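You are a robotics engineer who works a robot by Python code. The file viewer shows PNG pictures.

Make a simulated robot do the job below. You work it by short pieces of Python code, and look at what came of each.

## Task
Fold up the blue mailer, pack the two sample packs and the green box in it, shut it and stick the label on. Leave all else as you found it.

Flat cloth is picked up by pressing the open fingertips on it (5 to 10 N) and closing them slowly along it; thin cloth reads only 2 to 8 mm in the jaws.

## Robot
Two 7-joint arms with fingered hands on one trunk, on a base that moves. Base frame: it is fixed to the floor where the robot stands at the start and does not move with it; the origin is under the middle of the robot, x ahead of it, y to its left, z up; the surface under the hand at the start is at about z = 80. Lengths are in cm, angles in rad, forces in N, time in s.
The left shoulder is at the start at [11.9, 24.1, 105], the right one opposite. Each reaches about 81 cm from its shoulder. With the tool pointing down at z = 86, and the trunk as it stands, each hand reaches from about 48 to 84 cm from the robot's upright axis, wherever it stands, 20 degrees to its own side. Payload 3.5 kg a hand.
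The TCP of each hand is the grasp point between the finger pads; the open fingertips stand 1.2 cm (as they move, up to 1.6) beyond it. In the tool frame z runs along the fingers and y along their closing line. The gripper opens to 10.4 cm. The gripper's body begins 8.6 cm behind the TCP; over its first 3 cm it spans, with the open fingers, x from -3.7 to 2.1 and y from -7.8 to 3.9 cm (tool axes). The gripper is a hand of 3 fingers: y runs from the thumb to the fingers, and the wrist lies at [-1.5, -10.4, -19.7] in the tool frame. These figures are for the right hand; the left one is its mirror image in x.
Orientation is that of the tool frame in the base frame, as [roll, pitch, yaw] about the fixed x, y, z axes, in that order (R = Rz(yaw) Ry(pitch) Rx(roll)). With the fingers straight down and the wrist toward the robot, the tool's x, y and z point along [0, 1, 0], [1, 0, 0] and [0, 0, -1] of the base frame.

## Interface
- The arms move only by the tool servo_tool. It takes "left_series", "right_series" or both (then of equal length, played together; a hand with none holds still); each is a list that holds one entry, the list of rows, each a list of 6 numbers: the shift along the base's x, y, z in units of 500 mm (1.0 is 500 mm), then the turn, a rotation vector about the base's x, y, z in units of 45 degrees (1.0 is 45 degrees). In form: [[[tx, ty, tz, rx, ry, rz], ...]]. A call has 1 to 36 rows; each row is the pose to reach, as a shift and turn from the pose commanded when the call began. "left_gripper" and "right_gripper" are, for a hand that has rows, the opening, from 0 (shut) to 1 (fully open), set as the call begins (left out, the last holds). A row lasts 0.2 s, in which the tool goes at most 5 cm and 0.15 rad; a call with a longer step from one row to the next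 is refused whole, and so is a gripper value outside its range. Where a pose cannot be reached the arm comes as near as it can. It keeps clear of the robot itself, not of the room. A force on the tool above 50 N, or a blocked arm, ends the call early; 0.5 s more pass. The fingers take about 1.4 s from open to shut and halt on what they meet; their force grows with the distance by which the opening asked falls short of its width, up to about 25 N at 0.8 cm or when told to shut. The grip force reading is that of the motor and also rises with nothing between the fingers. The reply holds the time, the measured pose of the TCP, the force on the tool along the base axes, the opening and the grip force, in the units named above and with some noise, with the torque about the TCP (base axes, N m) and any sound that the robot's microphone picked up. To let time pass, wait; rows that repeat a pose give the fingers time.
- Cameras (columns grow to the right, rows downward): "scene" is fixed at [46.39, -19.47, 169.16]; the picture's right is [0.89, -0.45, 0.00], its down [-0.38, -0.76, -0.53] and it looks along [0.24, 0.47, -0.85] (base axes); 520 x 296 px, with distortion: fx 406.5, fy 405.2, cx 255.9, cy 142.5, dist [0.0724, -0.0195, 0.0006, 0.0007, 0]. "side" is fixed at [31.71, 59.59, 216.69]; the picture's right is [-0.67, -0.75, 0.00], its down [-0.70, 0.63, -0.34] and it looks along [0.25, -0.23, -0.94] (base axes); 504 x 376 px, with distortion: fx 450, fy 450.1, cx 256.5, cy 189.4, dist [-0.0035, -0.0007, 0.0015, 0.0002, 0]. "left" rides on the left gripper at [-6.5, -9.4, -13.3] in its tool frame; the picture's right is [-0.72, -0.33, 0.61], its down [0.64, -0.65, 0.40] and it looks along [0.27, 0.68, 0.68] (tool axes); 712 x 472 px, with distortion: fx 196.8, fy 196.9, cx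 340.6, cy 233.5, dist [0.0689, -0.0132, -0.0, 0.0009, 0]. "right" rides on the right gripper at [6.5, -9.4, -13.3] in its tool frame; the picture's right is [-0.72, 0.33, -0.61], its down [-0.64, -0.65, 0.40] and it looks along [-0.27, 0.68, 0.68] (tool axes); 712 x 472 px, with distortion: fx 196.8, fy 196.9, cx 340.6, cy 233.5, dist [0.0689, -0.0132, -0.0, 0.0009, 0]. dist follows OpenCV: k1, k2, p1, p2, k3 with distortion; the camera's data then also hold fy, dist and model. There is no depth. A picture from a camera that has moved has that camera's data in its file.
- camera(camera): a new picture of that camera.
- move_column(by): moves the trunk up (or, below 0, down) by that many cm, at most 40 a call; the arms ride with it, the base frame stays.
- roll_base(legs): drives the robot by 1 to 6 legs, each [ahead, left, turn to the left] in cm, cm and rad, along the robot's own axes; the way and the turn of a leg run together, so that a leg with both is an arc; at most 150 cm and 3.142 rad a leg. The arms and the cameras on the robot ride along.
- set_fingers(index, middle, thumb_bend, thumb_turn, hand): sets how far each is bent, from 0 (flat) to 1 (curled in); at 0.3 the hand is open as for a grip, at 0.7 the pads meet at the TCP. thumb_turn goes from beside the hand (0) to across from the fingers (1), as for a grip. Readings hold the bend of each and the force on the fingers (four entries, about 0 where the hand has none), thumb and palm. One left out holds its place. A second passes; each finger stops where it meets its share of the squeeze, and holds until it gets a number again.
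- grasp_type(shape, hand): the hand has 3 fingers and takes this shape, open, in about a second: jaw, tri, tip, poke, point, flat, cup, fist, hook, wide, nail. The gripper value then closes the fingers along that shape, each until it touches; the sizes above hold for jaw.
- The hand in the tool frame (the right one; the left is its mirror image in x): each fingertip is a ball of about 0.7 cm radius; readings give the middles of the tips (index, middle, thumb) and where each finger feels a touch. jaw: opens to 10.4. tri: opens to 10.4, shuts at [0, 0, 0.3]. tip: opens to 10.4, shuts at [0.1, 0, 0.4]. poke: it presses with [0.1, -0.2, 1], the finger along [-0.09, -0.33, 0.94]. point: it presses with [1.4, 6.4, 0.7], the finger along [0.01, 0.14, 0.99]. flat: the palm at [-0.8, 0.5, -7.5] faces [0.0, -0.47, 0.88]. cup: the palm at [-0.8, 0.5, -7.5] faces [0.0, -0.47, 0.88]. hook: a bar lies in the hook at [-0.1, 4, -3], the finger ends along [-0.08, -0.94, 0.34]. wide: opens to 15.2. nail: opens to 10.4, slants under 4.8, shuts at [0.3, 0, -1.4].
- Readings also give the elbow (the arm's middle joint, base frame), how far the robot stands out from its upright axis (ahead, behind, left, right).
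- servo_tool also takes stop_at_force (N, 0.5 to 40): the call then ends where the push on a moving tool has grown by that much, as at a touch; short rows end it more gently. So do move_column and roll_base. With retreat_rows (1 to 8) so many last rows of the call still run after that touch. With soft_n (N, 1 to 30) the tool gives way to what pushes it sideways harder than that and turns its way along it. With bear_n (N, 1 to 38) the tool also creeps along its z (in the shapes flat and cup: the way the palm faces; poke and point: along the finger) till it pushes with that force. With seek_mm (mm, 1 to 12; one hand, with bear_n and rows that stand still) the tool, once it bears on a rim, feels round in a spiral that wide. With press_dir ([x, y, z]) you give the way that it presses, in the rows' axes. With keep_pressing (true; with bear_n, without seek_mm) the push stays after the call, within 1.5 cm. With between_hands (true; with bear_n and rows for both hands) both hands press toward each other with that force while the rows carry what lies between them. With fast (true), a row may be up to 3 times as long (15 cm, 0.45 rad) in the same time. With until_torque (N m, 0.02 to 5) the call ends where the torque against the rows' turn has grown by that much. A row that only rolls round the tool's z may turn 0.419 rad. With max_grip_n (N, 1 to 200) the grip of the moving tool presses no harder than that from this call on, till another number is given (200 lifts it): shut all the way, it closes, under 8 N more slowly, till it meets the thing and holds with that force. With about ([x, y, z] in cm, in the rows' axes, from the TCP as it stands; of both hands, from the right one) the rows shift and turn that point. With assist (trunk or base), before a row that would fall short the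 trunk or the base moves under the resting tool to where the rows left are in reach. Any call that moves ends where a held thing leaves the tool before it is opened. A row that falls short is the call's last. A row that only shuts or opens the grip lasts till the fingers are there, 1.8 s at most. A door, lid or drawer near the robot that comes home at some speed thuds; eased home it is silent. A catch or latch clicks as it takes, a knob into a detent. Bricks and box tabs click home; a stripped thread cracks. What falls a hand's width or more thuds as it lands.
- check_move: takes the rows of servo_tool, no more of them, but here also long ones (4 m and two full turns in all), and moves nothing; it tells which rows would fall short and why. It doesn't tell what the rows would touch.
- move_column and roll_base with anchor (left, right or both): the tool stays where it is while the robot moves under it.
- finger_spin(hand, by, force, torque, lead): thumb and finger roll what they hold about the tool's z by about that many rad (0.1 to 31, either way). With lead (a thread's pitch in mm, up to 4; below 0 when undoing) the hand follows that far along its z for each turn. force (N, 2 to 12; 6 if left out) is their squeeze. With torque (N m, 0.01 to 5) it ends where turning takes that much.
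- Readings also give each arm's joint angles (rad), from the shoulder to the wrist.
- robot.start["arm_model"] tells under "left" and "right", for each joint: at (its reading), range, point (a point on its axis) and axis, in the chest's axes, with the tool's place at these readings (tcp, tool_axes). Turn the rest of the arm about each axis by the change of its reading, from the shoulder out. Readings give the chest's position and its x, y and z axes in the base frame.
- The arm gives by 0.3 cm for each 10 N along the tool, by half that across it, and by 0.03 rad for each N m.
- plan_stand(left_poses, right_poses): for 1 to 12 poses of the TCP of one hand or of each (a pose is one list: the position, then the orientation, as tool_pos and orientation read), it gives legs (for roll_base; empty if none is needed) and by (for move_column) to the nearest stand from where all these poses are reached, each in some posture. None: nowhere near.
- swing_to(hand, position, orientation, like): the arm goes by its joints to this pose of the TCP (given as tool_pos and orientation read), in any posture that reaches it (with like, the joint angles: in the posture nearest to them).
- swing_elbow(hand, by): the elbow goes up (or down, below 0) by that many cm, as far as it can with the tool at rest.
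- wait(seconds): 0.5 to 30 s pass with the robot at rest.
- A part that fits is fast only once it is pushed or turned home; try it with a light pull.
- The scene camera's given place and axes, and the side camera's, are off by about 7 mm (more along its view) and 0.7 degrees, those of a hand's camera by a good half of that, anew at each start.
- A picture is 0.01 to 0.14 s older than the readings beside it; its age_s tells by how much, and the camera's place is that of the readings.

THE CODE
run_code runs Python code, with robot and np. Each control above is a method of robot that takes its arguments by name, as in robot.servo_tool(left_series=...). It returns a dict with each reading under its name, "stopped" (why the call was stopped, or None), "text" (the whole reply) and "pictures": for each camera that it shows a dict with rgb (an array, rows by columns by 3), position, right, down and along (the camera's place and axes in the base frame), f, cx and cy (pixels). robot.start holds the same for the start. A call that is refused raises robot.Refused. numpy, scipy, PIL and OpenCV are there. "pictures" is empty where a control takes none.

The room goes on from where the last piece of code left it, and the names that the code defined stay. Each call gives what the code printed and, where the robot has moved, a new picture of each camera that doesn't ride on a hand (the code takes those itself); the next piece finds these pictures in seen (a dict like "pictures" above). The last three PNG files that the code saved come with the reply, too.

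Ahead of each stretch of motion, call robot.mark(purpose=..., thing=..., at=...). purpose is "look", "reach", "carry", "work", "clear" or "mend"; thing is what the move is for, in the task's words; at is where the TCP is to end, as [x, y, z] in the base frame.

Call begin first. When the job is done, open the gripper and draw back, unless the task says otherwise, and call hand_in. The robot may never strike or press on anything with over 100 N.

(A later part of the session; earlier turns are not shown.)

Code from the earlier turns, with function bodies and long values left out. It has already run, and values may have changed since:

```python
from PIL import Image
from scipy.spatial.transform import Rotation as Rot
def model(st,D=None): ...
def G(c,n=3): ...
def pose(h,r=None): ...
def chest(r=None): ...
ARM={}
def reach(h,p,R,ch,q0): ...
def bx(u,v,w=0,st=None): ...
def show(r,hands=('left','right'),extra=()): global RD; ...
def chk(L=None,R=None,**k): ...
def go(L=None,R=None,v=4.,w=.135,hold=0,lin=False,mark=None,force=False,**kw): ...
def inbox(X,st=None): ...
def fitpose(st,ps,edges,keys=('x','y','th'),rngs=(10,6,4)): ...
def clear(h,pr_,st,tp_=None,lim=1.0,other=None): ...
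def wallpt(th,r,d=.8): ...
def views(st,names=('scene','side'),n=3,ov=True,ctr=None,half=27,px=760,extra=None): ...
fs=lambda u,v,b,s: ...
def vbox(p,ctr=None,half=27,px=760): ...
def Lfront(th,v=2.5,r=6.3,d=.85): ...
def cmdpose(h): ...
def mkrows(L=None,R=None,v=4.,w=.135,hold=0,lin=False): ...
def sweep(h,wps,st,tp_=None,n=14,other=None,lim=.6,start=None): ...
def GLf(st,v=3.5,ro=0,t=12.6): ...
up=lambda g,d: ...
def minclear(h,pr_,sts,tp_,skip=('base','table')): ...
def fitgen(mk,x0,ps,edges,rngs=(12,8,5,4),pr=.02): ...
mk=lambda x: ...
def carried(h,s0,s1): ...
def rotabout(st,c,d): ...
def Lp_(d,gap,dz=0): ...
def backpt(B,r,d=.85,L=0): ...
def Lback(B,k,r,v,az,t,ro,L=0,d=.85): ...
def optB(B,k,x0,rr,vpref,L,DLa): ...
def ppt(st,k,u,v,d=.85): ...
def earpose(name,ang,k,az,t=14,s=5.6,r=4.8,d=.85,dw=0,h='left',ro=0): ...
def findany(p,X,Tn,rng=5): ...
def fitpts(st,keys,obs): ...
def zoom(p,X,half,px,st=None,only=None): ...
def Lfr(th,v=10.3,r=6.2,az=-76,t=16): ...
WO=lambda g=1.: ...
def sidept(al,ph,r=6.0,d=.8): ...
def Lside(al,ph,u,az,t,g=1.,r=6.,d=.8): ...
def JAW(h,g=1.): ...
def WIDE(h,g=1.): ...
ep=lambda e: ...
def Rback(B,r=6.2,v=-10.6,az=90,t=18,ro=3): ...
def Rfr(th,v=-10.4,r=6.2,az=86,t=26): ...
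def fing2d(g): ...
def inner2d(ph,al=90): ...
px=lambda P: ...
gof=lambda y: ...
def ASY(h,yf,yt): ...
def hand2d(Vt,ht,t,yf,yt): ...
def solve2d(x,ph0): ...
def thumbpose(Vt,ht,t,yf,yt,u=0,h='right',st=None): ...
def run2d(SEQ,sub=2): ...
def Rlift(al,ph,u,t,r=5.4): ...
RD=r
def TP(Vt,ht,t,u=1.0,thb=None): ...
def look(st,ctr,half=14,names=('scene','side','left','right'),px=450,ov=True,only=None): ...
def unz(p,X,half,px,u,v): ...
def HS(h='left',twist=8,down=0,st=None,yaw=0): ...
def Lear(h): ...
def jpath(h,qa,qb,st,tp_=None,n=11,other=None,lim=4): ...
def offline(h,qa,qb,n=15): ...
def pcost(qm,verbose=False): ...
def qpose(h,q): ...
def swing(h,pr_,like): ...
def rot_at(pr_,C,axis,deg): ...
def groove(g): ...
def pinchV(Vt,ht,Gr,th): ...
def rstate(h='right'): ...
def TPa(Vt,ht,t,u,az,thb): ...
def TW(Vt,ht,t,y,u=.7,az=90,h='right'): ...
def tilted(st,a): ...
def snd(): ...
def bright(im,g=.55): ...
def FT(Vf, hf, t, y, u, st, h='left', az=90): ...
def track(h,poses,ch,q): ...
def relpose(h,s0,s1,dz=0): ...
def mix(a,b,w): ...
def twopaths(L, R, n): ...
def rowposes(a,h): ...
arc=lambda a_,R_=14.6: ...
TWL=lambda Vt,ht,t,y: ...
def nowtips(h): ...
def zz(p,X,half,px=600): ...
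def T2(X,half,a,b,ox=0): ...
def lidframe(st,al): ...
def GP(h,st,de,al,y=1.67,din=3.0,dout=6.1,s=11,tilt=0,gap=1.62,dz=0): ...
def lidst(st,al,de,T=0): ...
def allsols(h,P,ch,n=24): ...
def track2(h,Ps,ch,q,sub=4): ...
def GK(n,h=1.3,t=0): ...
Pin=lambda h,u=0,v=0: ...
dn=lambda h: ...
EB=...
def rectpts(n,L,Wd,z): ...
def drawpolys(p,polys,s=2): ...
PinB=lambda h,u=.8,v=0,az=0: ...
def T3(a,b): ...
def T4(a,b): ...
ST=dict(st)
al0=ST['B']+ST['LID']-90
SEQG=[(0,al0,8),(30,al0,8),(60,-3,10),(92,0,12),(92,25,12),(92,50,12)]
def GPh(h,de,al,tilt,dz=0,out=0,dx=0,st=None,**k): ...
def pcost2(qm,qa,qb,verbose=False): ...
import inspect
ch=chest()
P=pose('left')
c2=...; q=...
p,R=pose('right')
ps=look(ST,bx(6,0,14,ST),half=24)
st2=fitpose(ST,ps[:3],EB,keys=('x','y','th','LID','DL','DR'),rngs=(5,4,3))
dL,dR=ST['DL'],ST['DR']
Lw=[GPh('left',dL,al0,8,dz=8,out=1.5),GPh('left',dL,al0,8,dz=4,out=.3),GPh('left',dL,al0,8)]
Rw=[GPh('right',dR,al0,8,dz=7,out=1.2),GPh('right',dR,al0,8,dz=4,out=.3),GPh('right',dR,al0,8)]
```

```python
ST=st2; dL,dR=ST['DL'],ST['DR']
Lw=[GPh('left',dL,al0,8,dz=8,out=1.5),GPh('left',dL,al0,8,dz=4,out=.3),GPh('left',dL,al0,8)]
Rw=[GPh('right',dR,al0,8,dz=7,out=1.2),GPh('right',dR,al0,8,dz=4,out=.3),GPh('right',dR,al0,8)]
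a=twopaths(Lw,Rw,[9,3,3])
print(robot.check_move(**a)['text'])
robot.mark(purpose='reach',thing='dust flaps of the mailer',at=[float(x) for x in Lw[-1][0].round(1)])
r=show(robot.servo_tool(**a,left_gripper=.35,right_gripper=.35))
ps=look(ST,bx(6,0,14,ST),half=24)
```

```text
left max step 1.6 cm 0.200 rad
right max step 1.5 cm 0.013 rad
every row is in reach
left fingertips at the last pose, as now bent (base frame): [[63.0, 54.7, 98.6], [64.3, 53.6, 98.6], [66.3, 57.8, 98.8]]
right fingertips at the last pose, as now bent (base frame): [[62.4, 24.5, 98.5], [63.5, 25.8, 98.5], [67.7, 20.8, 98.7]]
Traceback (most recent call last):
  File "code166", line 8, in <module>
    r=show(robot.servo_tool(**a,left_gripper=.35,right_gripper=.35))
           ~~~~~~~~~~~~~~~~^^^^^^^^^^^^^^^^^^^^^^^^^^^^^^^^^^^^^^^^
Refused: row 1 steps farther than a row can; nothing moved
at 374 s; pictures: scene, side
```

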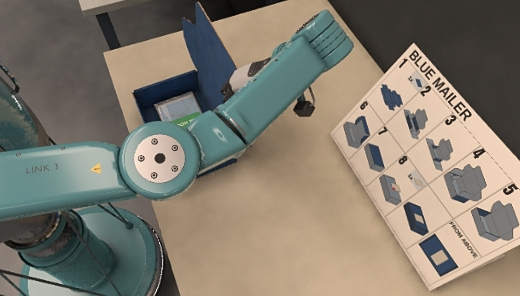

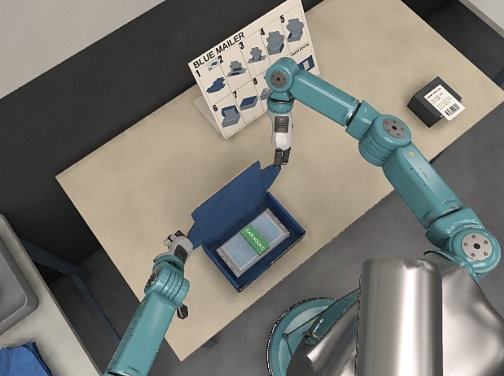

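```python
a=mkrows(Lw,Rw,v=3.,w=.125)
print(len(a['left_series'][0]))
for P in rowposes(a,'left'): print(inbox(P[0],ST).round(1),clear('left',P,ST,WIDE('left',.35),lim=1.5))
r=go(L=Lw,R=Rw,v=3.,w=.125,left_gripper=.35,right_gripper=.35,mark=('reach','dust flaps of the mailer'))
ps=look(ST,bx(6,0,14,ST),half=24)
```

```text
14
[ 8.  21.9 27.9] {}
[ 8.3 21.9 27.9] {}
[ 8.5 21.8 27.8] {}
[ 8.7 21.7 27.8] {}
[ 8.9 21.6 27.8] {}
[ 9.  21.3 27.8] {}
[ 9.2 21.  27.7] {}
[ 9.3 20.6 27.7] {}
[ 9.4 20.  27.5] {}
[ 9.5 18.9 27.2] {}
[ 9.3 17.4 25.4] {}
[ 9.1 16.8 22.8] {'DL:middle': 1.2}
[ 8.8 16.6 20.2] {'DL:middle': 1.3, 'DL:thumb': 1.0}
[ 8.6 16.5 18.9] {'DL:middle': 1.3, 'DL:thumb': 0.6}
t=377.7 stopped=None
 left p=[64.65, 56.14, 98.85] F=[-0.2, 0.3, 1.5] T=[0.1, 0.01, -0.03] open=5.18 ff=[0.0, 0.0, 0.1, 0.0, 0.0, 0.0] q=[ 1.63  0.41 -1.89  0.92  2.38 -1.45 -1.92]
 right p=[65.22, 22.96, 99.04] F=[0.2, 0.2, -0.2] T=[-0.03, -0.01, 0.03] open=5.30 ff=[0.0, 0.1, 0.0, 0.0, 0.0, 0.0] q=[ 1.38  0.27 -1.16  0.69  1.71 -1.83 -2.  ]
  left joints allow a turn about the tool's z of: [1.222, -1.222]
  right joints allow a turn about the tool's z of: [4.712, -0.349]
at 378 s; pictures: scene, side, a.png
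```

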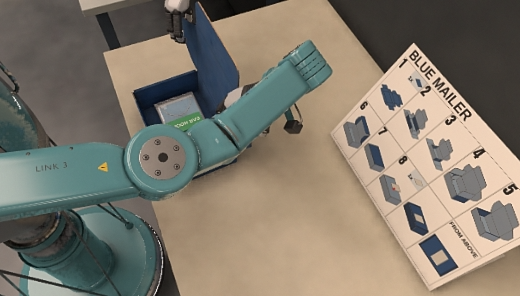

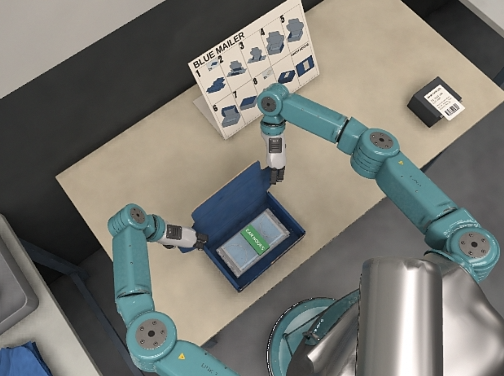

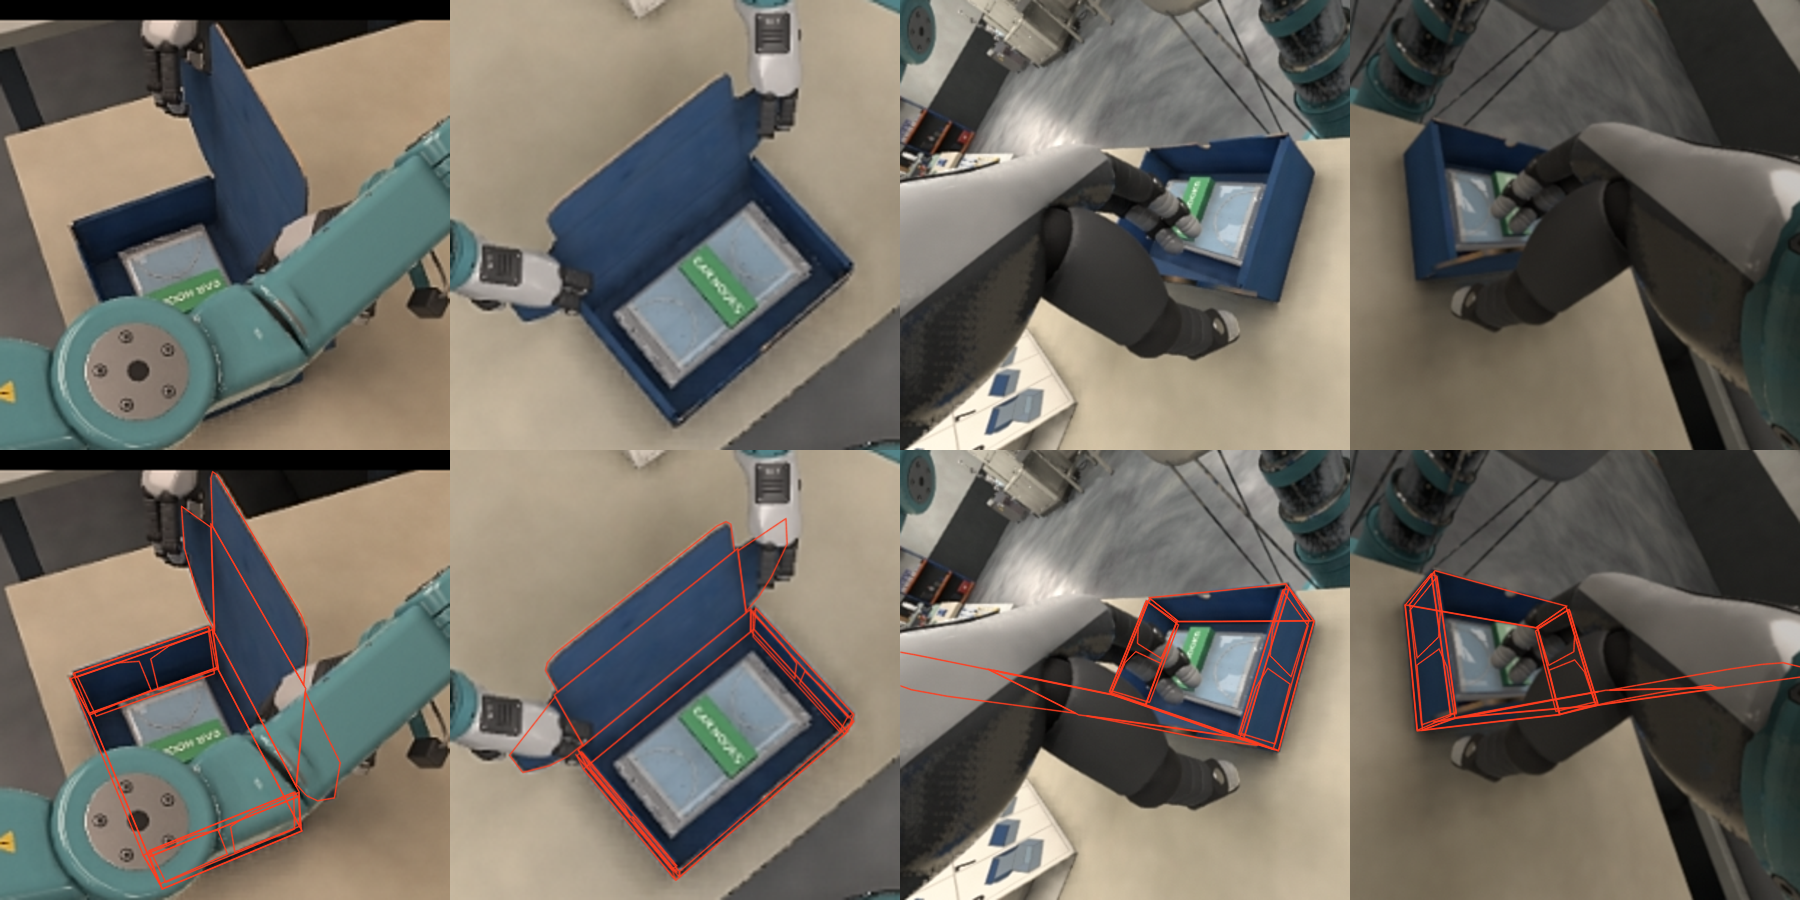

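```python
def rows_from(Ls,Rs):
    o={}
    for h,w in(('left',Ls),('right',Rs)):
        if w is None: continue
        p0,R0_=cmdpose(h); Z=np.array([np.r_[x[0]-p0,Rot.from_matrix(x[1]@R0_.T).as_rotvec()] for x in w])
        Ps=[(p0,R0_)]+list(w)
        dp=max(np.linalg.norm(b[0]-a[0]) for a,b in zip(Ps,Ps[1:])); dr=max(Rot.from_matrix(b[1]@a[1].T).magnitude() for a,b in zip(Ps,Ps[1:]))
        print(h,len(w),'rows, max step %.1f cm %.3f rad'%(dp,dr))
        o[h+'_series']=[np.c_[Z[:,:3]/50,Z[:,3:]/(np.pi/4)].tolist()]
    return o
def foldpose(h,f,**k):
    # f: 0..1 of the flap fold
    d0=ST['DL'] if h=='left' else ST['DR']; de=d0+(92-d0)*f
    al=np.interp(f,[0,.33,.65,1],[al0,al0,-3,0]); t=np.interp(f,[0,.33,.65,1],[8,8,10,12])
    return GPh(h,de,al,t,dz=-.3*f,**k)
fs=[0,0,.02]+list(np.linspace(.07,.65,10))
a=rows_from([foldpose('left',f) for f in fs],[foldpose('right',f) for f in fs])
t=robot.check_move(**a)['text']; print(t); assert 'short' not in t
robot.mark(purpose='work',thing='fold in the dust flaps of the mailer',at=[float(x) for x in foldpose('left',1)[0].round(1)])
r=show(robot.servo_tool(**a,left_gripper=gof(1.67),right_gripper=gof(1.67)))
rstate('left'); rstate('right')
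stp=dict(lidst(ST,-3,61))
ps=look(stp,bx(5,0,14,ST),half=24)
```

```text
left 13 rows, max step 0.6 cm 0.098 rad
right 13 rows, max step 0.6 cm 0.110 rad
every row is in reach
left fingertips at the last pose, as now bent (base frame): [[60.9, 49.7, 98.6], [62.5, 50.3, 98.8], [59.7, 56.4, 98.6]]
right fingertips at the last pose, as now bent (base frame): [[60.5, 29.1, 98.6], [62.1, 28.7, 98.8], [59.5, 22.2, 98.5]]
t=380.8 stopped=None
 left p=[60.59, 53.1, 98.85] F=[0.4, 1.7, 0.7] T=[0.0, 0.02, -0.03] open=1.61 ff=[0.1, 0.7, 0.1, 0.1, 2.1, 0.0] q=[ 1.92  0.74 -2.25  1.82  1.95 -0.38 -0.58]
 right p=[60.31, 25.6, 99.06] F=[0.3, -2.2, 0.9] T=[0.0, 0.0, 0.04] open=1.80 ff=[0.0, 1.0, 0.0, 0.0, 2.7, 0.0] q=[ 1.07  0.8  -1.08  1.8   1.43 -1.06 -0.56]
  left_touch: [None, [1.46, 1.06, 0.46], [-0.42, -1.33, 0.32]]
  right_touch: [None, [-1.54, 1.24, 0.41], [0.41, -1.61, 0.31]]
  left joints allow a turn about the tool's z of: [2.793, 0.0]
  right joints allow a turn about the tool's z of: [1.92, -2.793]
tips [[4.37, 11.91, 18.31], [5.93, 12.32, 18.58], [4.16, 15.41, 18.4]] touch [None, [6.21, 12.91, 18.51], [3.74, 14.68, 18.33]] tilt 2.2
tips [[4.46, -12.37, 18.55], [6.23, -12.67, 18.76], [4.31, -15.94, 18.52]] touch [None, [6.42, -13.1, 18.76], [3.91, -15.46, 18.57]] tilt 1.3
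at 381 s; pictures: scene, side, a.png
```

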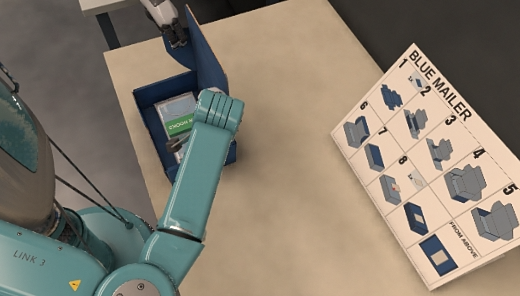

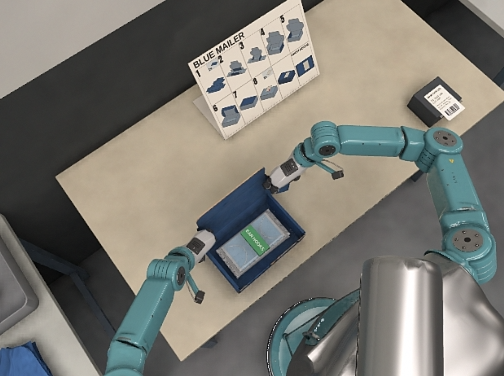

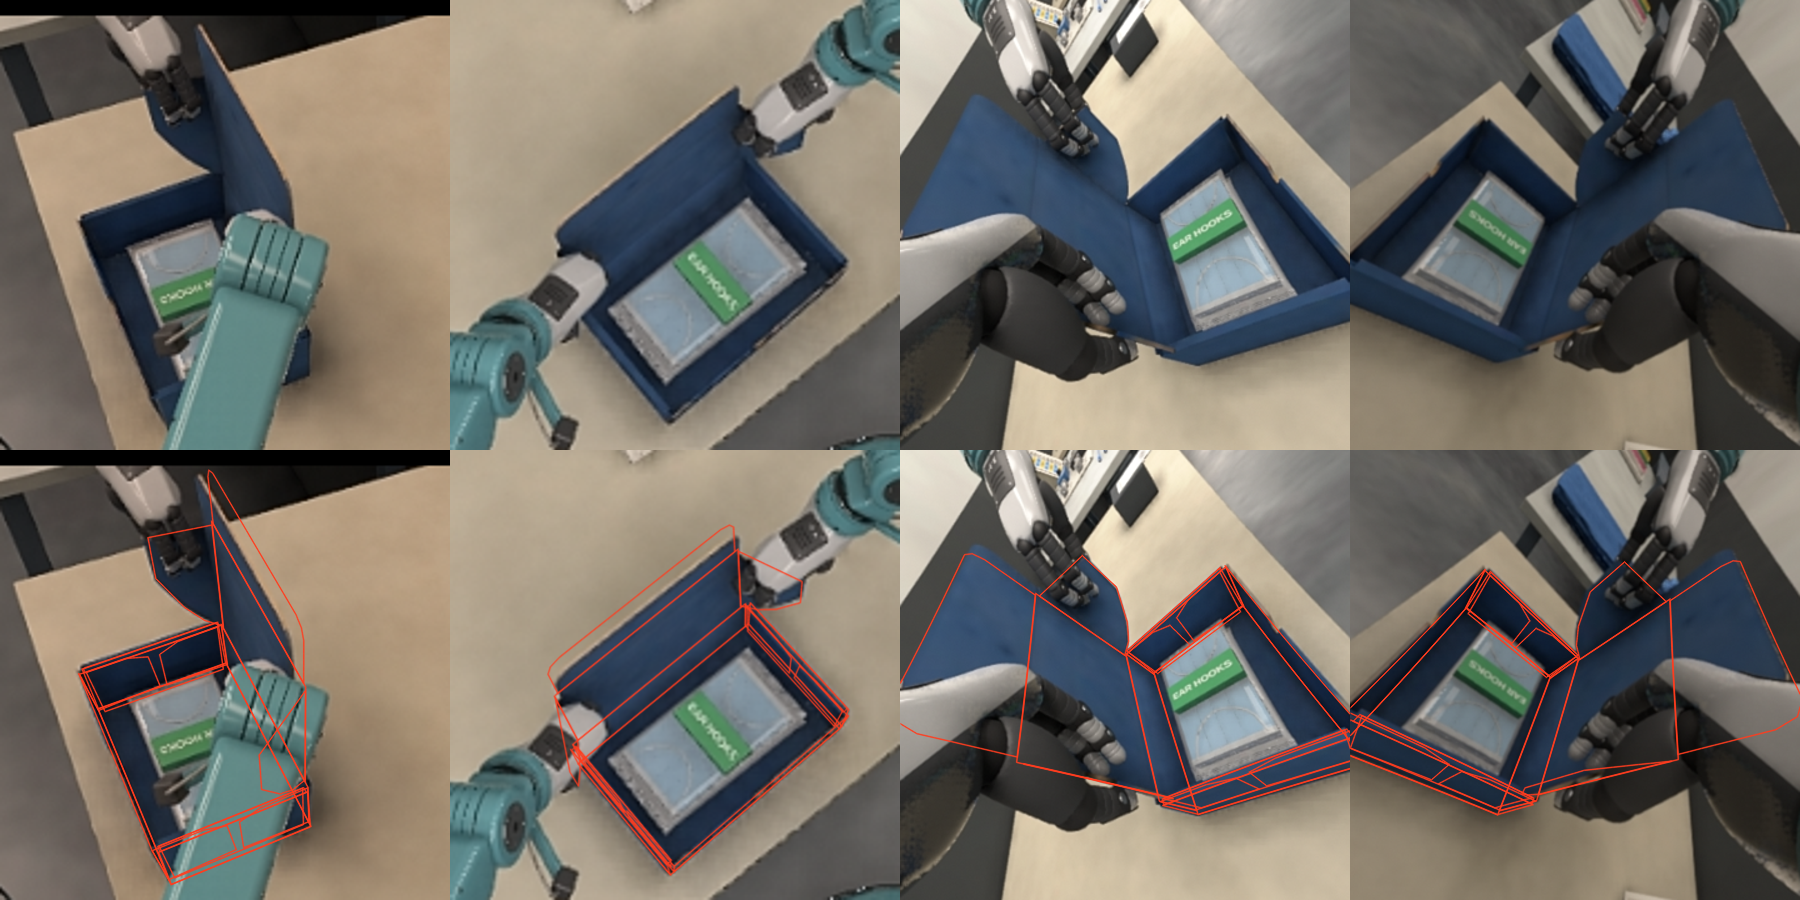

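```python
print(EB)
s0=dict(stp,LID=stp['LID']+4)
s1=fitpose(s0,ps,EB,keys=('x','y','th','LID','DL','DR','T'),rngs=(10,6,4))
Image.fromarray(np.hstack([zoom(p,bx(5,0,14,ST),24*(1 if i<2 else 1.1),450,s1) for i,p in enumerate(ps)])).save('a.png')
```

```text
[('F', 2), ('F', 1), ('F', 3), ('T', 1), ('T', 4), ('T', 7), ('DL', 2), ('DL', 3), ('DL', 4), ('DR', 2), ('DR', 3), ('DR', 4), ('SR', 1), ('SL', 1), ('base', 0), ('base', 3)]
n [58, 61, 36, 42] med 0.36 {'x': 55.67, 'y': 39.76, 'z': 80.1, 'th': -0.55, 'F': 86.5, 'B': 88.5, 'LID': -0.04, 'DL': 57.04, 'BL': 90, 'FL': 90, 'SL': 90, 'PL': 90, 'IL': 90, 'BR': 90, 'FR': 90, 'SR': 90, 'PR': 90, 'IR': 90, 'DR': 53.87, 'T': 4.39}
at 381 s; pictures: a.png
```

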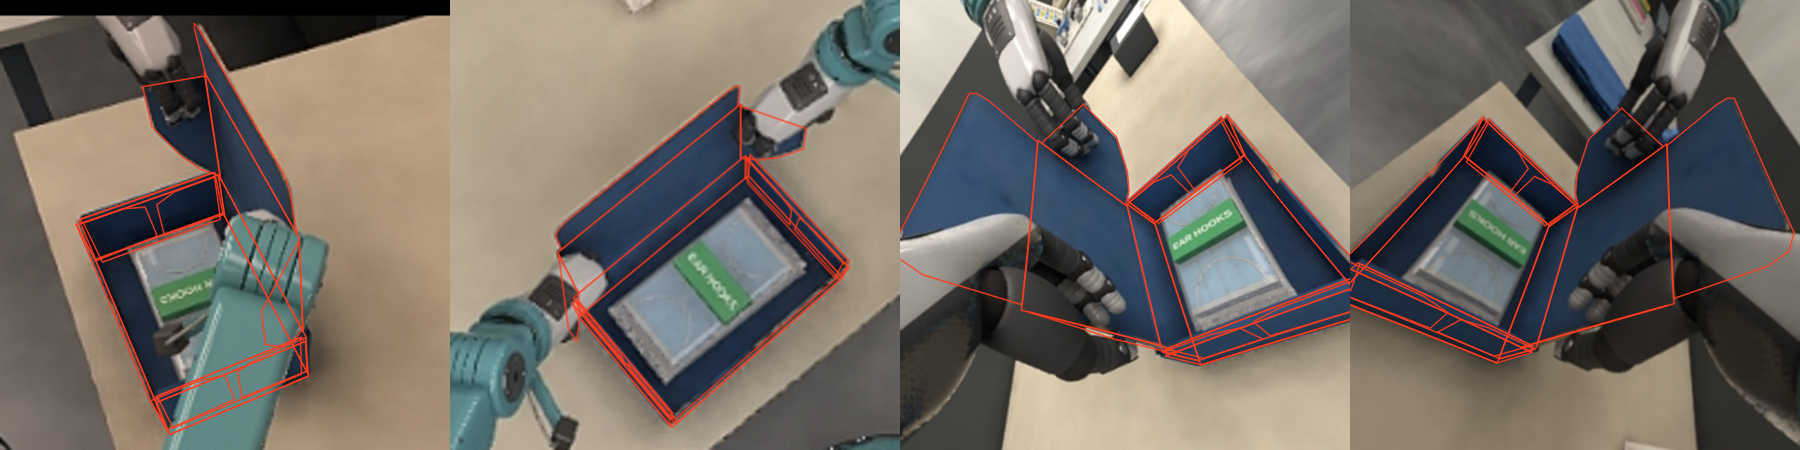

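```python
print(nowtips('left').round(2),nowtips('right').round(2))
SG=dict(ST,x=55.72,y=39.62,th=-.75)
def fp2(h,f):
    d0=62. if h=='left' else 58.3; de=d0+(94-d0)*f
    st={k:(ST[k]*(1-f)+SG[k]*f) for k in ST}
    return GPh(h,de,-3+5*f,10+2*f,dz=-.2-.1*f,st=st)
fs=np.linspace(0,1,8)[1:]
a=rows_from([fp2('left',f) for f in fs],[fp2('right',f) for f in fs])
t=robot.check_move(**a)['text']; print(t); assert 'short' not in t
r=show(robot.servo_tool(**a,left_gripper=gof(1.48),right_gripper=gof(1.48)))
rstate('left'); rstate('right')
stp=dict(lidst(SG,2,92,4))
ps=[G(c) for c in ('scene','side','left','right')]
s1=fitpose(stp,ps,EB,keys=('x','y','th','LID','DL','DR','T'),rngs=(10,6,4))
def sheet(ps,st,ctr,half=24):
    Image.fromarray(np.vstack([np.hstack([zoom(p,ctr,half*(1 if i<2 else 1.1),450,s) for i,p in enumerate(ps)]) for s in(None,st)])).save('a.png')
sheet(ps,s1,bx(3,0,13,ST))
print(nowtips('left').round(2),nowtips('right').round(2))
```

```text
[[-0.63  1.48  0.23]
 [ 1.16  1.46  0.14]
 [ 0.1  -1.94  0.19]] [[ 0.73  1.47  0.51]
 [-1.1   1.6   0.53]
 [ 0.   -2.05  0.52]]
left 7 rows, max step 0.5 cm 0.082 rad
right 7 rows, max step 0.5 cm 0.091 rad
every row is in reach
left fingertips at the last pose, as now bent (base frame): [[59.8, 49.1, 98.2], [60.9, 50.3, 98.6], [57.8, 51.9, 97.9]]
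right fingertips at the last pose, as now bent (base frame): [[59.5, 30.1, 98.3], [60.7, 28.8, 98.6], [57.4, 27.3, 97.8]]
t=382.7 stopped=None
 left p=[59.05, 50.52, 98.52] F=[-0.4, 1.7, 0.1] T=[0.02, 0.07, -0.05] open=1.60 ff=[0.1, 1.5, 0.1, 0.1, 2.6, 0.0] q=[ 1.58  0.83 -1.91  2.16  0.48 -0.8   1.02]
 right p=[58.78, 28.45, 98.57] F=[0.5, -0.9, 1.1] T=[0.01, 0.04, 0.05] open=1.52 ff=[0.0, 1.0, 0.0, 0.0, 2.0, 0.0] q=[ 0.82  0.78 -1.03  2.17  0.55 -1.1   0.46]
  left_touch: [None, [1.41, 1.12, 0.31], [-0.31, -1.33, 0.38]]
  right_touch: [None, [-1.44, 1.05, 0.37], [0.42, -1.1, 0.37]]
  left joints allow a turn about the tool's z of: [0.524, -2.094]
  right joints allow a turn about the tool's z of: [1.745, -3.84]
tips [[3.77, 9.48, 18.17], [4.85, 10.66, 18.52], [1.81, 12.22, 17.73]] touch [None, [4.77, 11.22, 18.54], [1.9, 11.58, 17.77]] tilt 10.2
tips [[3.61, -9.89, 18.22], [4.87, -10.89, 18.62], [2.02, -12.17, 17.99]] touch [None, [4.83, -11.52, 18.54], [2.07, -11.58, 17.84]] tilt 10.8
n [49, 47, 42, 40] med 0.4 {'x': 55.25, 'y': 39.53, 'z': 80.1, 'th': 0.44, 'F': 86.5, 'B': 88.5, 'LID': 3.32, 'DL': 89.5, 'BL': 90, 'FL': 90, 'SL': 90, 'PL': 90, 'IL': 90, 'BR': 90, 'FR': 90, 'SR': 90, 'PR': 90, 'IR': 90, 'DR': 97.24, 'T': 2.71}
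[[-0.6   1.44  0.49]
 [ 1.07  1.48  0.36]
 [ 0.06 -1.82  0.42]] [[ 0.8   1.28  0.39]
 [-0.9   1.56  0.42]
 [ 0.12 -1.43  0.19]]
at 383 s; pictures: scene, side, a.png
```

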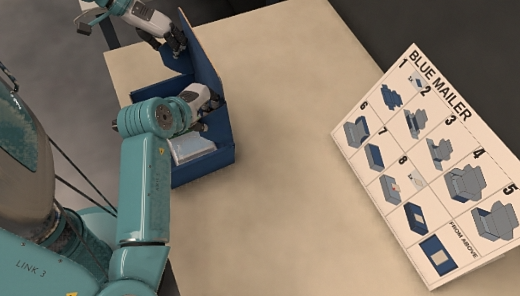

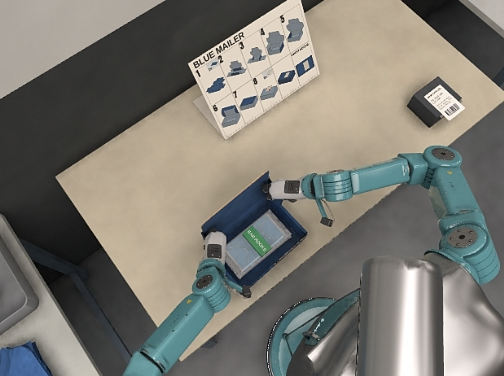

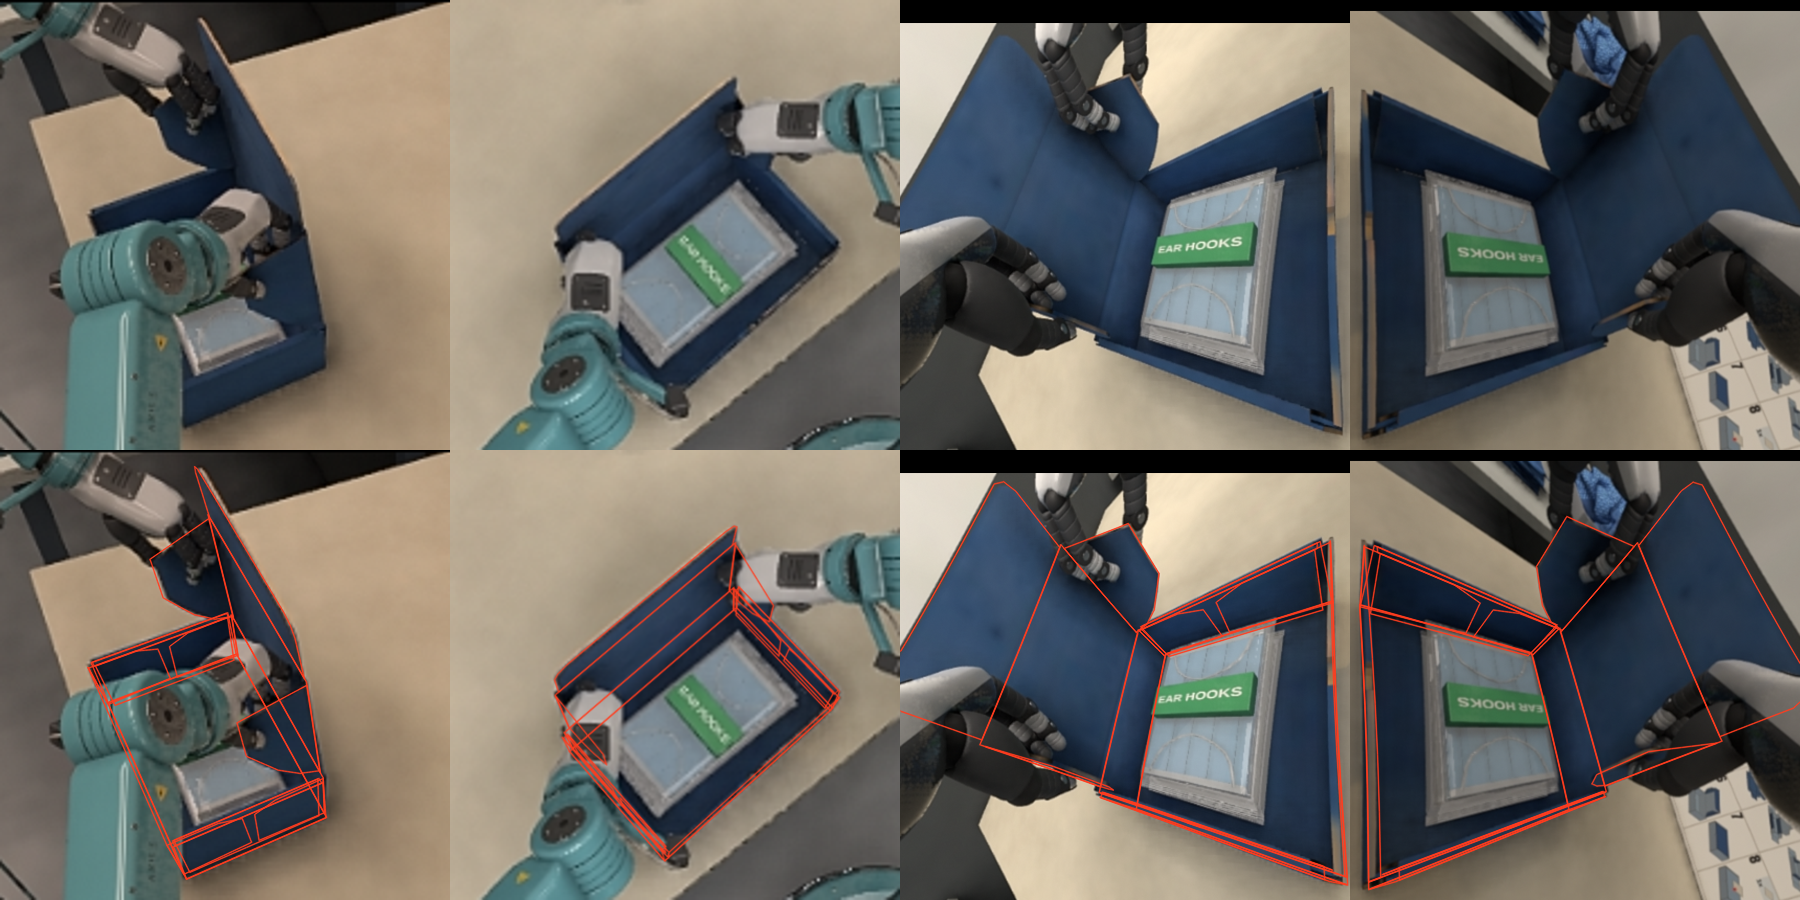

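```python
ST=dict(s1); alA=ST['LID']+ST['B']-90
def sd(X,st,al):
    H,es,ni,ev=lidframe(st,al); d=X-H; return np.array([d@es,d@ni,d@ev]).round(2)
for h in('left','right'):
    p,R=pose(h); print(h,[sd(p+R@t,ST,alA).tolist() for t in nowtips(h)])
C0={h:cmdpose(h) for h in('left','right')}
def lidturn(h,dal,down,dv=0,base=None,st=None,al=None):
    st=st or ST; al=alA if al is None else al; H,es,ni,ev=lidframe(st,al); P=(base or C0)[h]
    return rot_at((P[0]-es*down+ev*dv,P[1]),H,-ev,dal)
fs=np.linspace(0,1,9)[1:]
dal=20*np.interp(fs,[0,.25,1],[0,.12,1]); dn=.7*np.interp(fs,[0,.25,1],[0,.4,1])
Ls=[lidturn('left',x,d,-.2*f) for x,d,f in zip(dal,dn,fs)]; Rs=[lidturn('right',x,d,-.05*f) for x,d,f in zip(dal,dn,fs)]
print(inbox(Ls[-1][0],ST))
a=rows_from(Ls,Rs)
t=robot.check_move(**a)['text']; print(t); assert 'short' not in t
robot.mark(purpose='work',thing='lower the lid of the mailer with its dust flaps inside',at=[float(x) for x in lidturn('left',50,1)[0].round(1)])
r=show(robot.servo_tool(**a,left_gripper=gof(1.28),right_gripper=gof(1.28)))
stp=dict(lidst(ST,alA+18,92,3))
ps=[G(c) for c in ('scene','side','left','right')]
s1=fitpose(stp,ps,EB,keys=('x','y','th','LID','DL','DR','T'),rngs=(14,10,6,4))
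sheet(ps,s1,bx(1,0,12,ST))
al1=s1['LID']+s1['B']-90
for h in('left','right'):
    p,R=pose(h); T_=nowtips(h); print(h,T_.round(2).tolist(),[sd(p+R@t,s1,al1).tolist() for t in T_])
```

```text
left [[10.57, 3.45, 9.53], [10.93, 2.33, 10.73], [10.23, 5.34, 12.25]]
right [[10.69, 4.1, -9.66], [10.95, 2.8, -10.77], [10.54, 5.72, -11.95]]
[ 0.73 10.77 15.55]
left 8 rows, max step 0.6 cm 0.051 rad
right 8 rows, max step 0.6 cm 0.051 rad
every row is in reach
left fingertips at the last pose, as now bent (base frame): [[56.6, 48.9, 95.7], [57.5, 50.1, 96.4], [55.0, 51.6, 94.6]]
right fingertips at the last pose, as now bent (base frame): [[56.2, 29.8, 95.5], [57.3, 28.8, 96.2], [54.8, 27.5, 94.7]]
t=385.1 stopped=None
 left p=[55.76, 50.41, 95.55] F=[-1.2, -0.2, 1.9] T=[0.03, -0.04, -0.05] open=1.16 ff=[0.1, 1.6, 0.1, 0.0, 2.0, 0.0] q=[ 1.23  0.87 -1.91  2.3  -0.32 -1.04  1.22]
 right p=[55.42, 28.8, 95.73] F=[-2.1, 1.6, 3.6] T=[-0.06, 0.02, 0.15] open=1.09 ff=[0.0, 4.9, 0.0, 0.0, 4.0, 0.0] q=[ 0.46  0.83 -1.06  2.3  -0.19 -0.9   0.64]
  left_touch: [None, [1.51, 1.11, 0.39], [-0.28, -0.87, 0.33]]
  right_touch: [None, [-1.4, 1.05, 0.47], [0.38, -0.84, 0.31]]
  left joints allow a turn about the tool's z of: [1.222, -2.094]
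  right joints allow a turn about the tool's z of: [1.571, -4.887]
n [63, 28, 50, 54] med 0.58 {'x': 55.23, 'y': 39.57, 'z': 80.1, 'th': -0.44, 'F': 86.5, 'B': 88.5, 'LID': 23.86, 'DL': 97.05, 'BL': 90, 'FL': 90, 'SL': 90, 'PL': 90, 'IL': 90, 'BR': 90, 'FR': 90, 'SR': 90, 'PR': 90, 'IR': 90, 'DR': 101.09, 'T': 0.57}
left [[-0.56, 1.32, 0.46], [1.1, 1.64, 0.41], [0.22, -1.22, 0.28]] [[9.91, 3.72, 9.54], [10.24, 2.41, 10.55], [9.82, 5.08, 11.83]]
right [[0.46, 0.68, 0.55], [-1.28, 1.3, 0.66], [-0.17, -1.49, 0.55]] [[9.99, 4.18, -9.96], [10.2, 2.57, -10.85], [9.72, 5.35, -11.87]]
at 385 s; pictures: scene, side, a.png
```

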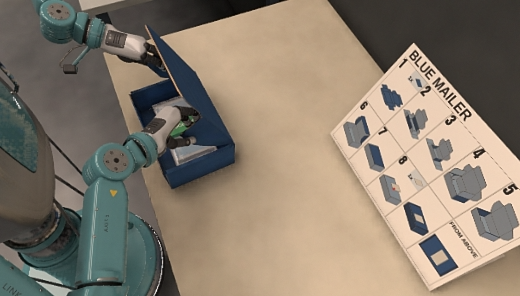

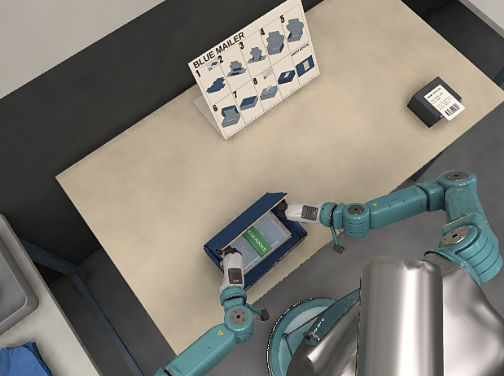

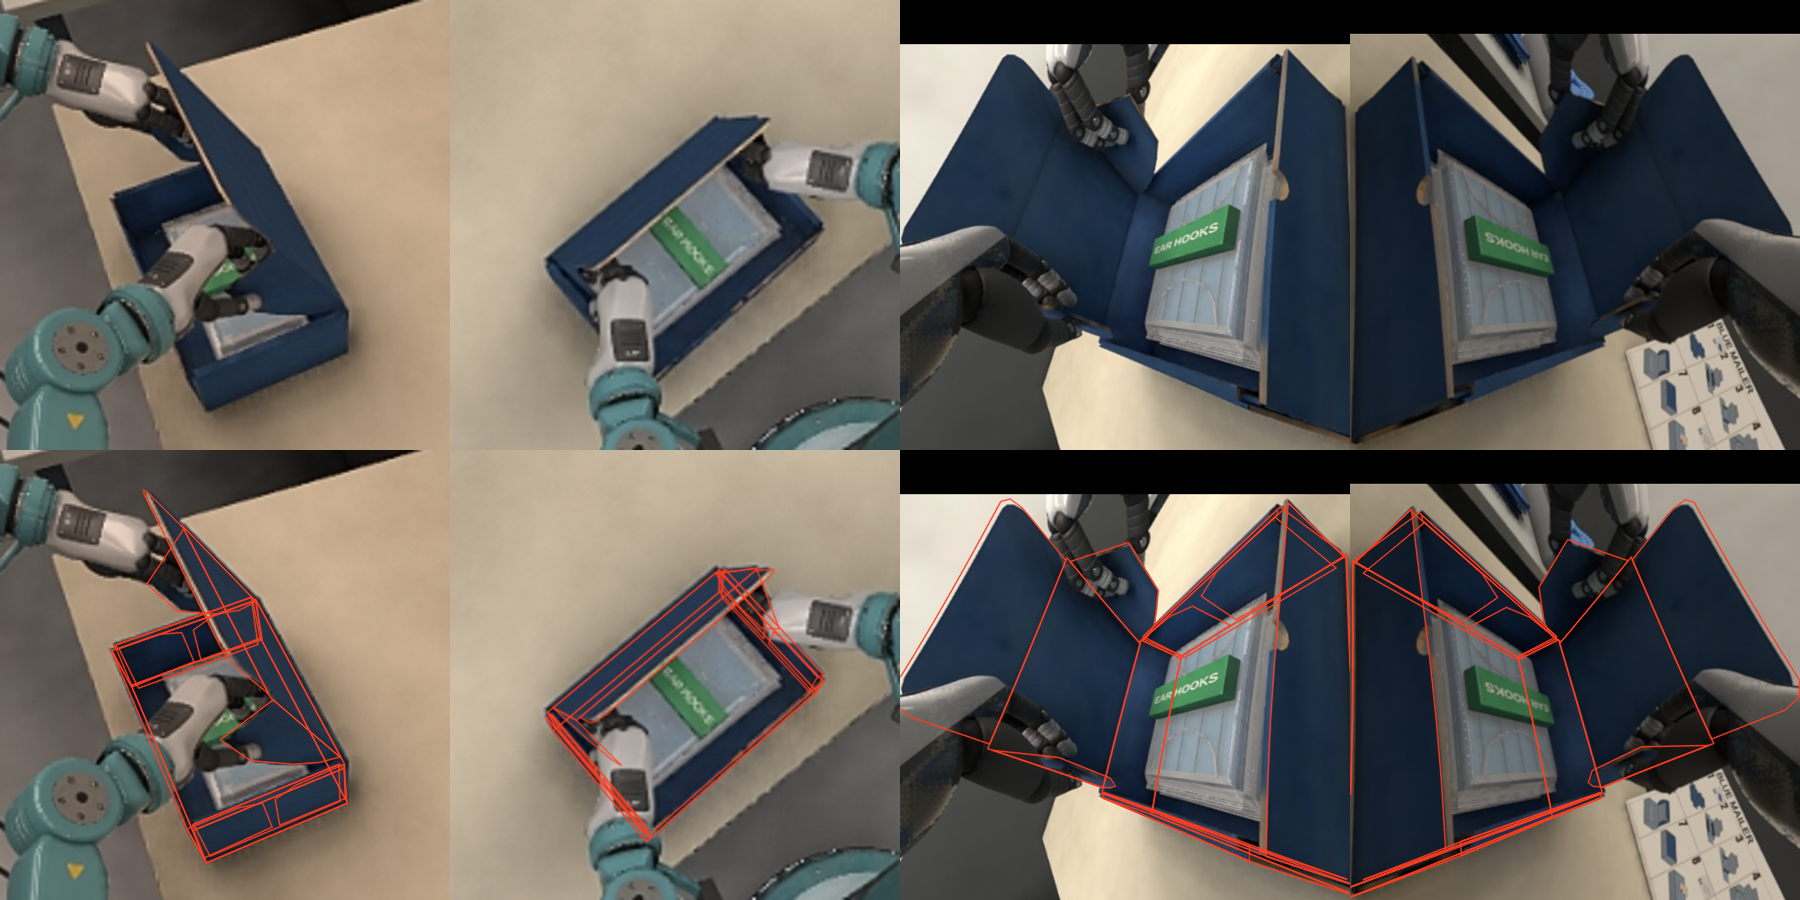

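```python
ST=dict(s1); alB=21.8
C1={h:cmdpose(h) for h in('left','right')}
fs=np.linspace(0,1,10)[1:]
Ls=[lidturn('left',33.5*f,.25*f,.2*min(1,2*f),base=C1,al=alB) for f in fs]; Rs=[lidturn('right',33.5*f,.25*f,-.3*min(1,2*f),base=C1,al=alB) for f in fs]
for h,P in(('left',Ls[-1]),('right',Rs[-1])):
    T_=nowtips(h); print(h,[inbox(P[0]+P[1]@t,ST).round(2).tolist() for t in T_],clear(h,P,lidst(ST,55.3,93),T_,lim=.8))
a=rows_from(Ls,Rs)
t=robot.check_move(**a)['text']; print(t); assert 'short' not in t
r=show(robot.servo_tool(**a))
stp=dict(lidst(ST,54,93,1))
ps=[G(c) for c in ('scene','side','left','right')]
s1=fitpose(stp,ps,EB,keys=('x','y','th','LID','DL','DR','T'),rngs=(14,10,6,4))
sheet(ps,s1,bx(-1,0,10,ST),22)
al1=s1['LID']+s1['B']-90
for h in('left','right'):
    p,R=pose(h); T_=nowtips(h); print(h,T_.round(2).tolist(),[sd(p+R@t,s1,al1).tolist() for t in T_])
```

```text
left [[-1.65, 9.7, 10.04], [-1.18, 10.71, 11.31], [-2.33, 11.99, 8.87]] {'FL:thumb': 0.8, 'SL:thumb': 0.7, 'PL:thumb': 0.5, 'IL:thumb': 0.5, 'LID:middle': 0.5, 'T:middle': 0.8, 'DL:middle': 0.1, 'DL:thumb': -0.5}
right [[-1.75, -10.49, 9.56], [-1.02, -11.39, 11.0], [-2.19, -12.39, 8.43]] {'FR:thumb': 0.3, 'SR:thumb': 0.1, 'PR:thumb': -0.0, 'IR:thumb': 0.0, 'DR:index': 0.2, 'DR:middle': -0.6, 'DR:thumb': -0.1}
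left 9 rows, max step 0.7 cm 0.065 rad
right 9 rows, max step 0.7 cm 0.065 rad
every row is in reach
left fingertips at the last pose, as now bent (base frame): [[53.6, 49.3, 90.1], [54.1, 50.3, 91.4], [53.0, 51.6, 88.9]]
right fingertips at the last pose, as now bent (base frame): [[53.2, 29.3, 89.7], [53.9, 28.4, 91.2], [52.7, 27.5, 88.7]]
t=387.4 stopped=None
 left p=[53.02, 50.52, 89.89] F=[1.1, 0.6, 2.6] T=[0.09, -0.01, -0.04] open=1.15 ff=[0.0, 2.2, 0.0, 0.0, 3.3, 0.0] q=[ 0.81  0.7  -2.02  1.87 -1.35 -1.36  1.48]
 right p=[52.7, 28.33, 89.86] F=[-1.2, -0.7, 4.4] T=[-0.17, 0.03, 0.05] open=1.16 ff=[0.1, 4.0, 0.1, 0.0, 8.3, 0.0] q=[ 0.02  0.67 -1.    1.86 -1.84 -0.72  1.54]
  left_touch: [None, [1.52, 1.18, 0.48], [-0.16, -1.24, 0.41]]
  right_touch: [None, [-1.41, 1.23, 0.52], [0.13, -1.42, 0.4]]
  left joints allow a turn about the tool's z of: [3.84, -2.618]
  right joints allow a turn about the tool's z of: [2.094, -0.349]
n [41, 62, 19, 25] med 0.67 {'x': 55.98, 'y': 39.51, 'z': 80.1, 'th': -1.22, 'F': 86.5, 'B': 88.5, 'LID': 57.48, 'DL': 83.42, 'BL': 90, 'FL': 90, 'SL': 90, 'PL': 90, 'IL': 90, 'BR': 90, 'FR': 90, 'SR': 90, 'PR': 90, 'IR': 90, 'DR': 68.84, 'T': -4.05}
left [[-0.61, 1.13, 0.46], [1.09, 1.51, 0.51], [0.24, -1.48, 0.36]] [[10.43, 4.2, 9.74], [10.68, 2.8, 10.75], [10.3, 5.56, 12.12]]
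right [[0.71, 0.81, 0.49], [-1.08, 1.48, 0.66], [-0.11, -1.28, 0.36]] [[10.24, 4.44, -10.17], [10.4, 2.74, -11.05], [10.12, 5.44, -12.18]]
at 387 s; pictures: scene, side, a.png
```

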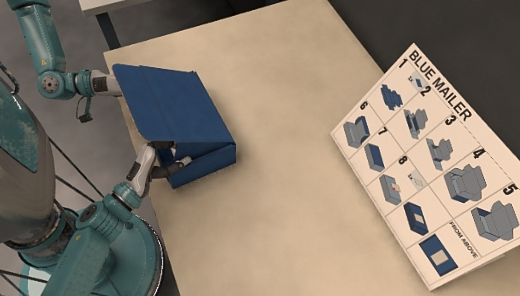

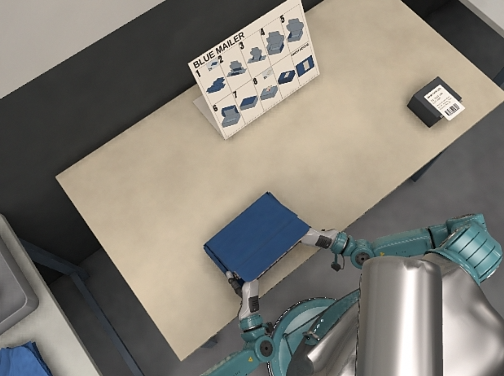

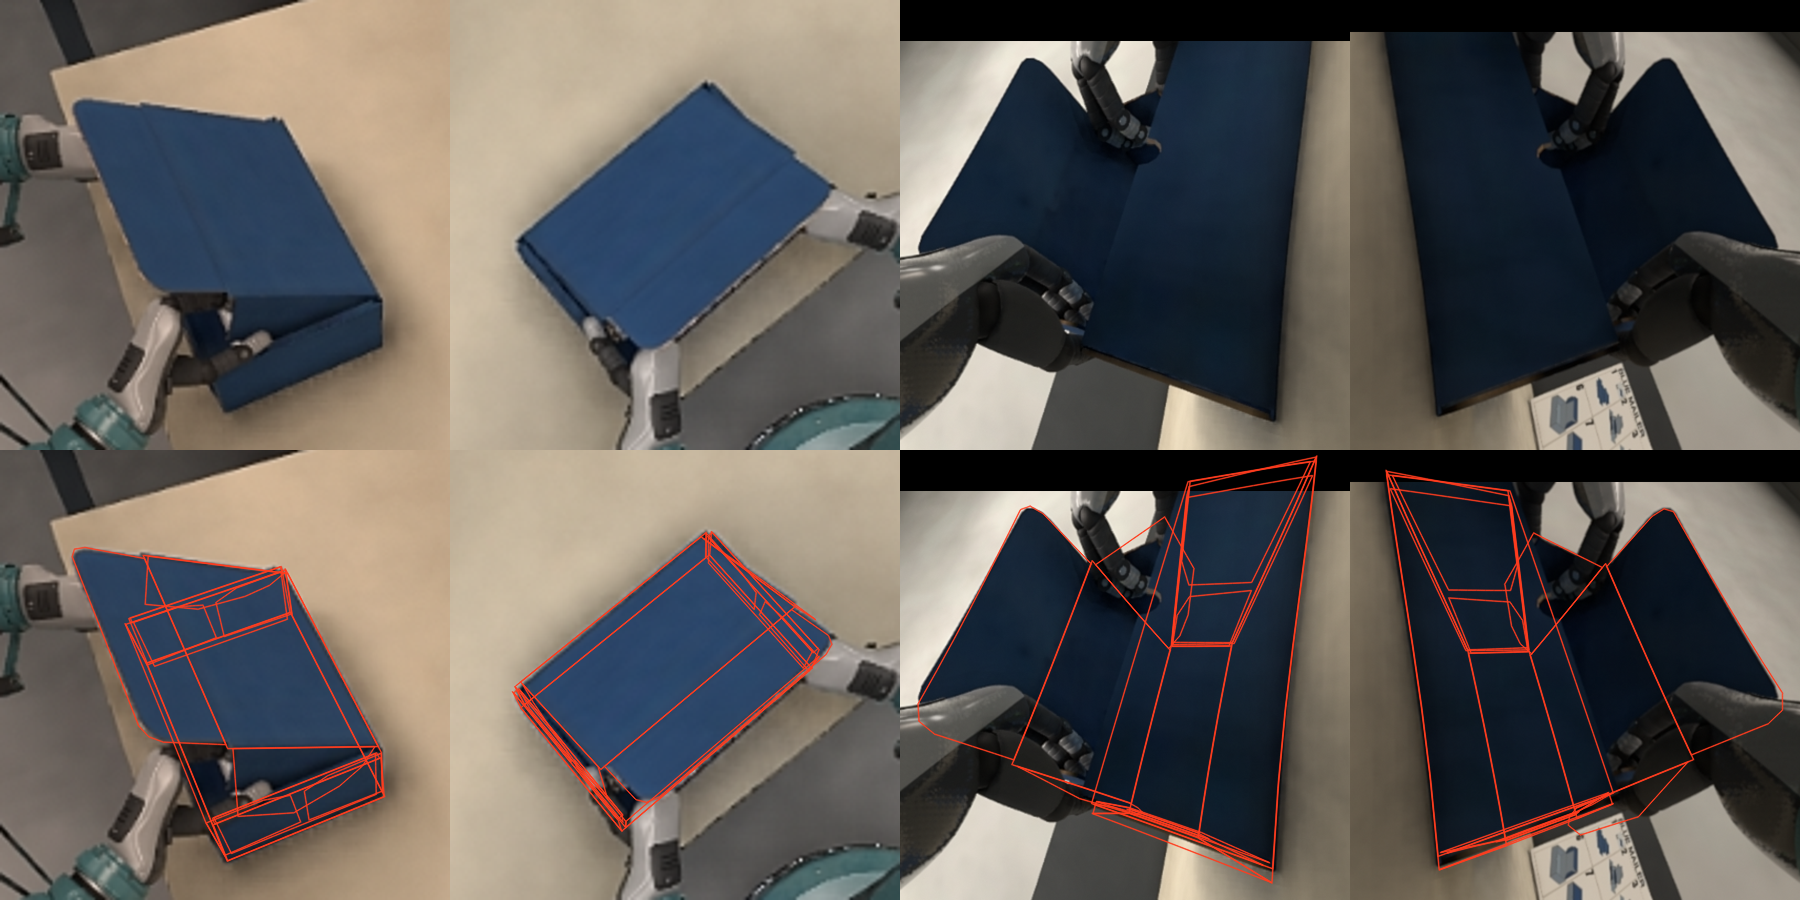

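```python
EL=[('F',0),('F',1),('F',2),('F',3),('T',0),('T',3),('T',6),('LID',1),('LID',3),('SR',1),('SL',1)]
W,_=model(lidst(ST,55,93,0))
for k in('F','T','LID','SR','B','base'): print(k,[inbox(x,ST).round(1).tolist() for x in W[k]])
im=[zoom(ps[0],bx(2,-12,9,ST),11,600),zoom(ps[1],bx(2,12,9,ST),11,600),zoom(ps[1],bx(2,-12,9,ST),11,600)]
Image.fromarray(np.hstack([np.clip(255*(i/255.)**.6,0,255).astype(np.uint8) for i in im])).save('a.png')
```

```text
F [[-8.2, -12.4, 0.0], [-8.2, 12.4, 0.0], [-8.7, 12.4, 7.6], [-8.7, -12.4, 7.6]]
T [[-4.6, -11.3, 16.8], [-4.6, 11.3, 16.8], [-9.4, 11.3, 20.1], [-10.3, 10.8, 20.7], [-10.7, 9.7, 21.0], [-10.7, -9.7, 21.0], [-10.3, -10.8, 20.7], [-9.4, -11.3, 20.1]]
LID [[8.4, -11.7, 7.7], [8.4, 11.7, 7.7], [-4.6, 11.7, 16.8], [-4.6, -11.7, 16.8]]
SR [[-8.2, -12.9, 0.0], [-8.2, -12.9, 7.6], [8.2, -12.9, 7.6], [8.2, -12.9, 0.0]]
B [[8.2, -12.4, 0.0], [8.2, 12.4, 0.0], [8.4, 12.4, 7.7], [8.4, -12.4, 7.7]]
base [[-8.2, -12.9, 0.0], [-8.2, 12.9, 0.0], [8.2, 12.9, 0.0], [8.2, -12.9, 0.0]]
at 387 s; pictures: a.png
```

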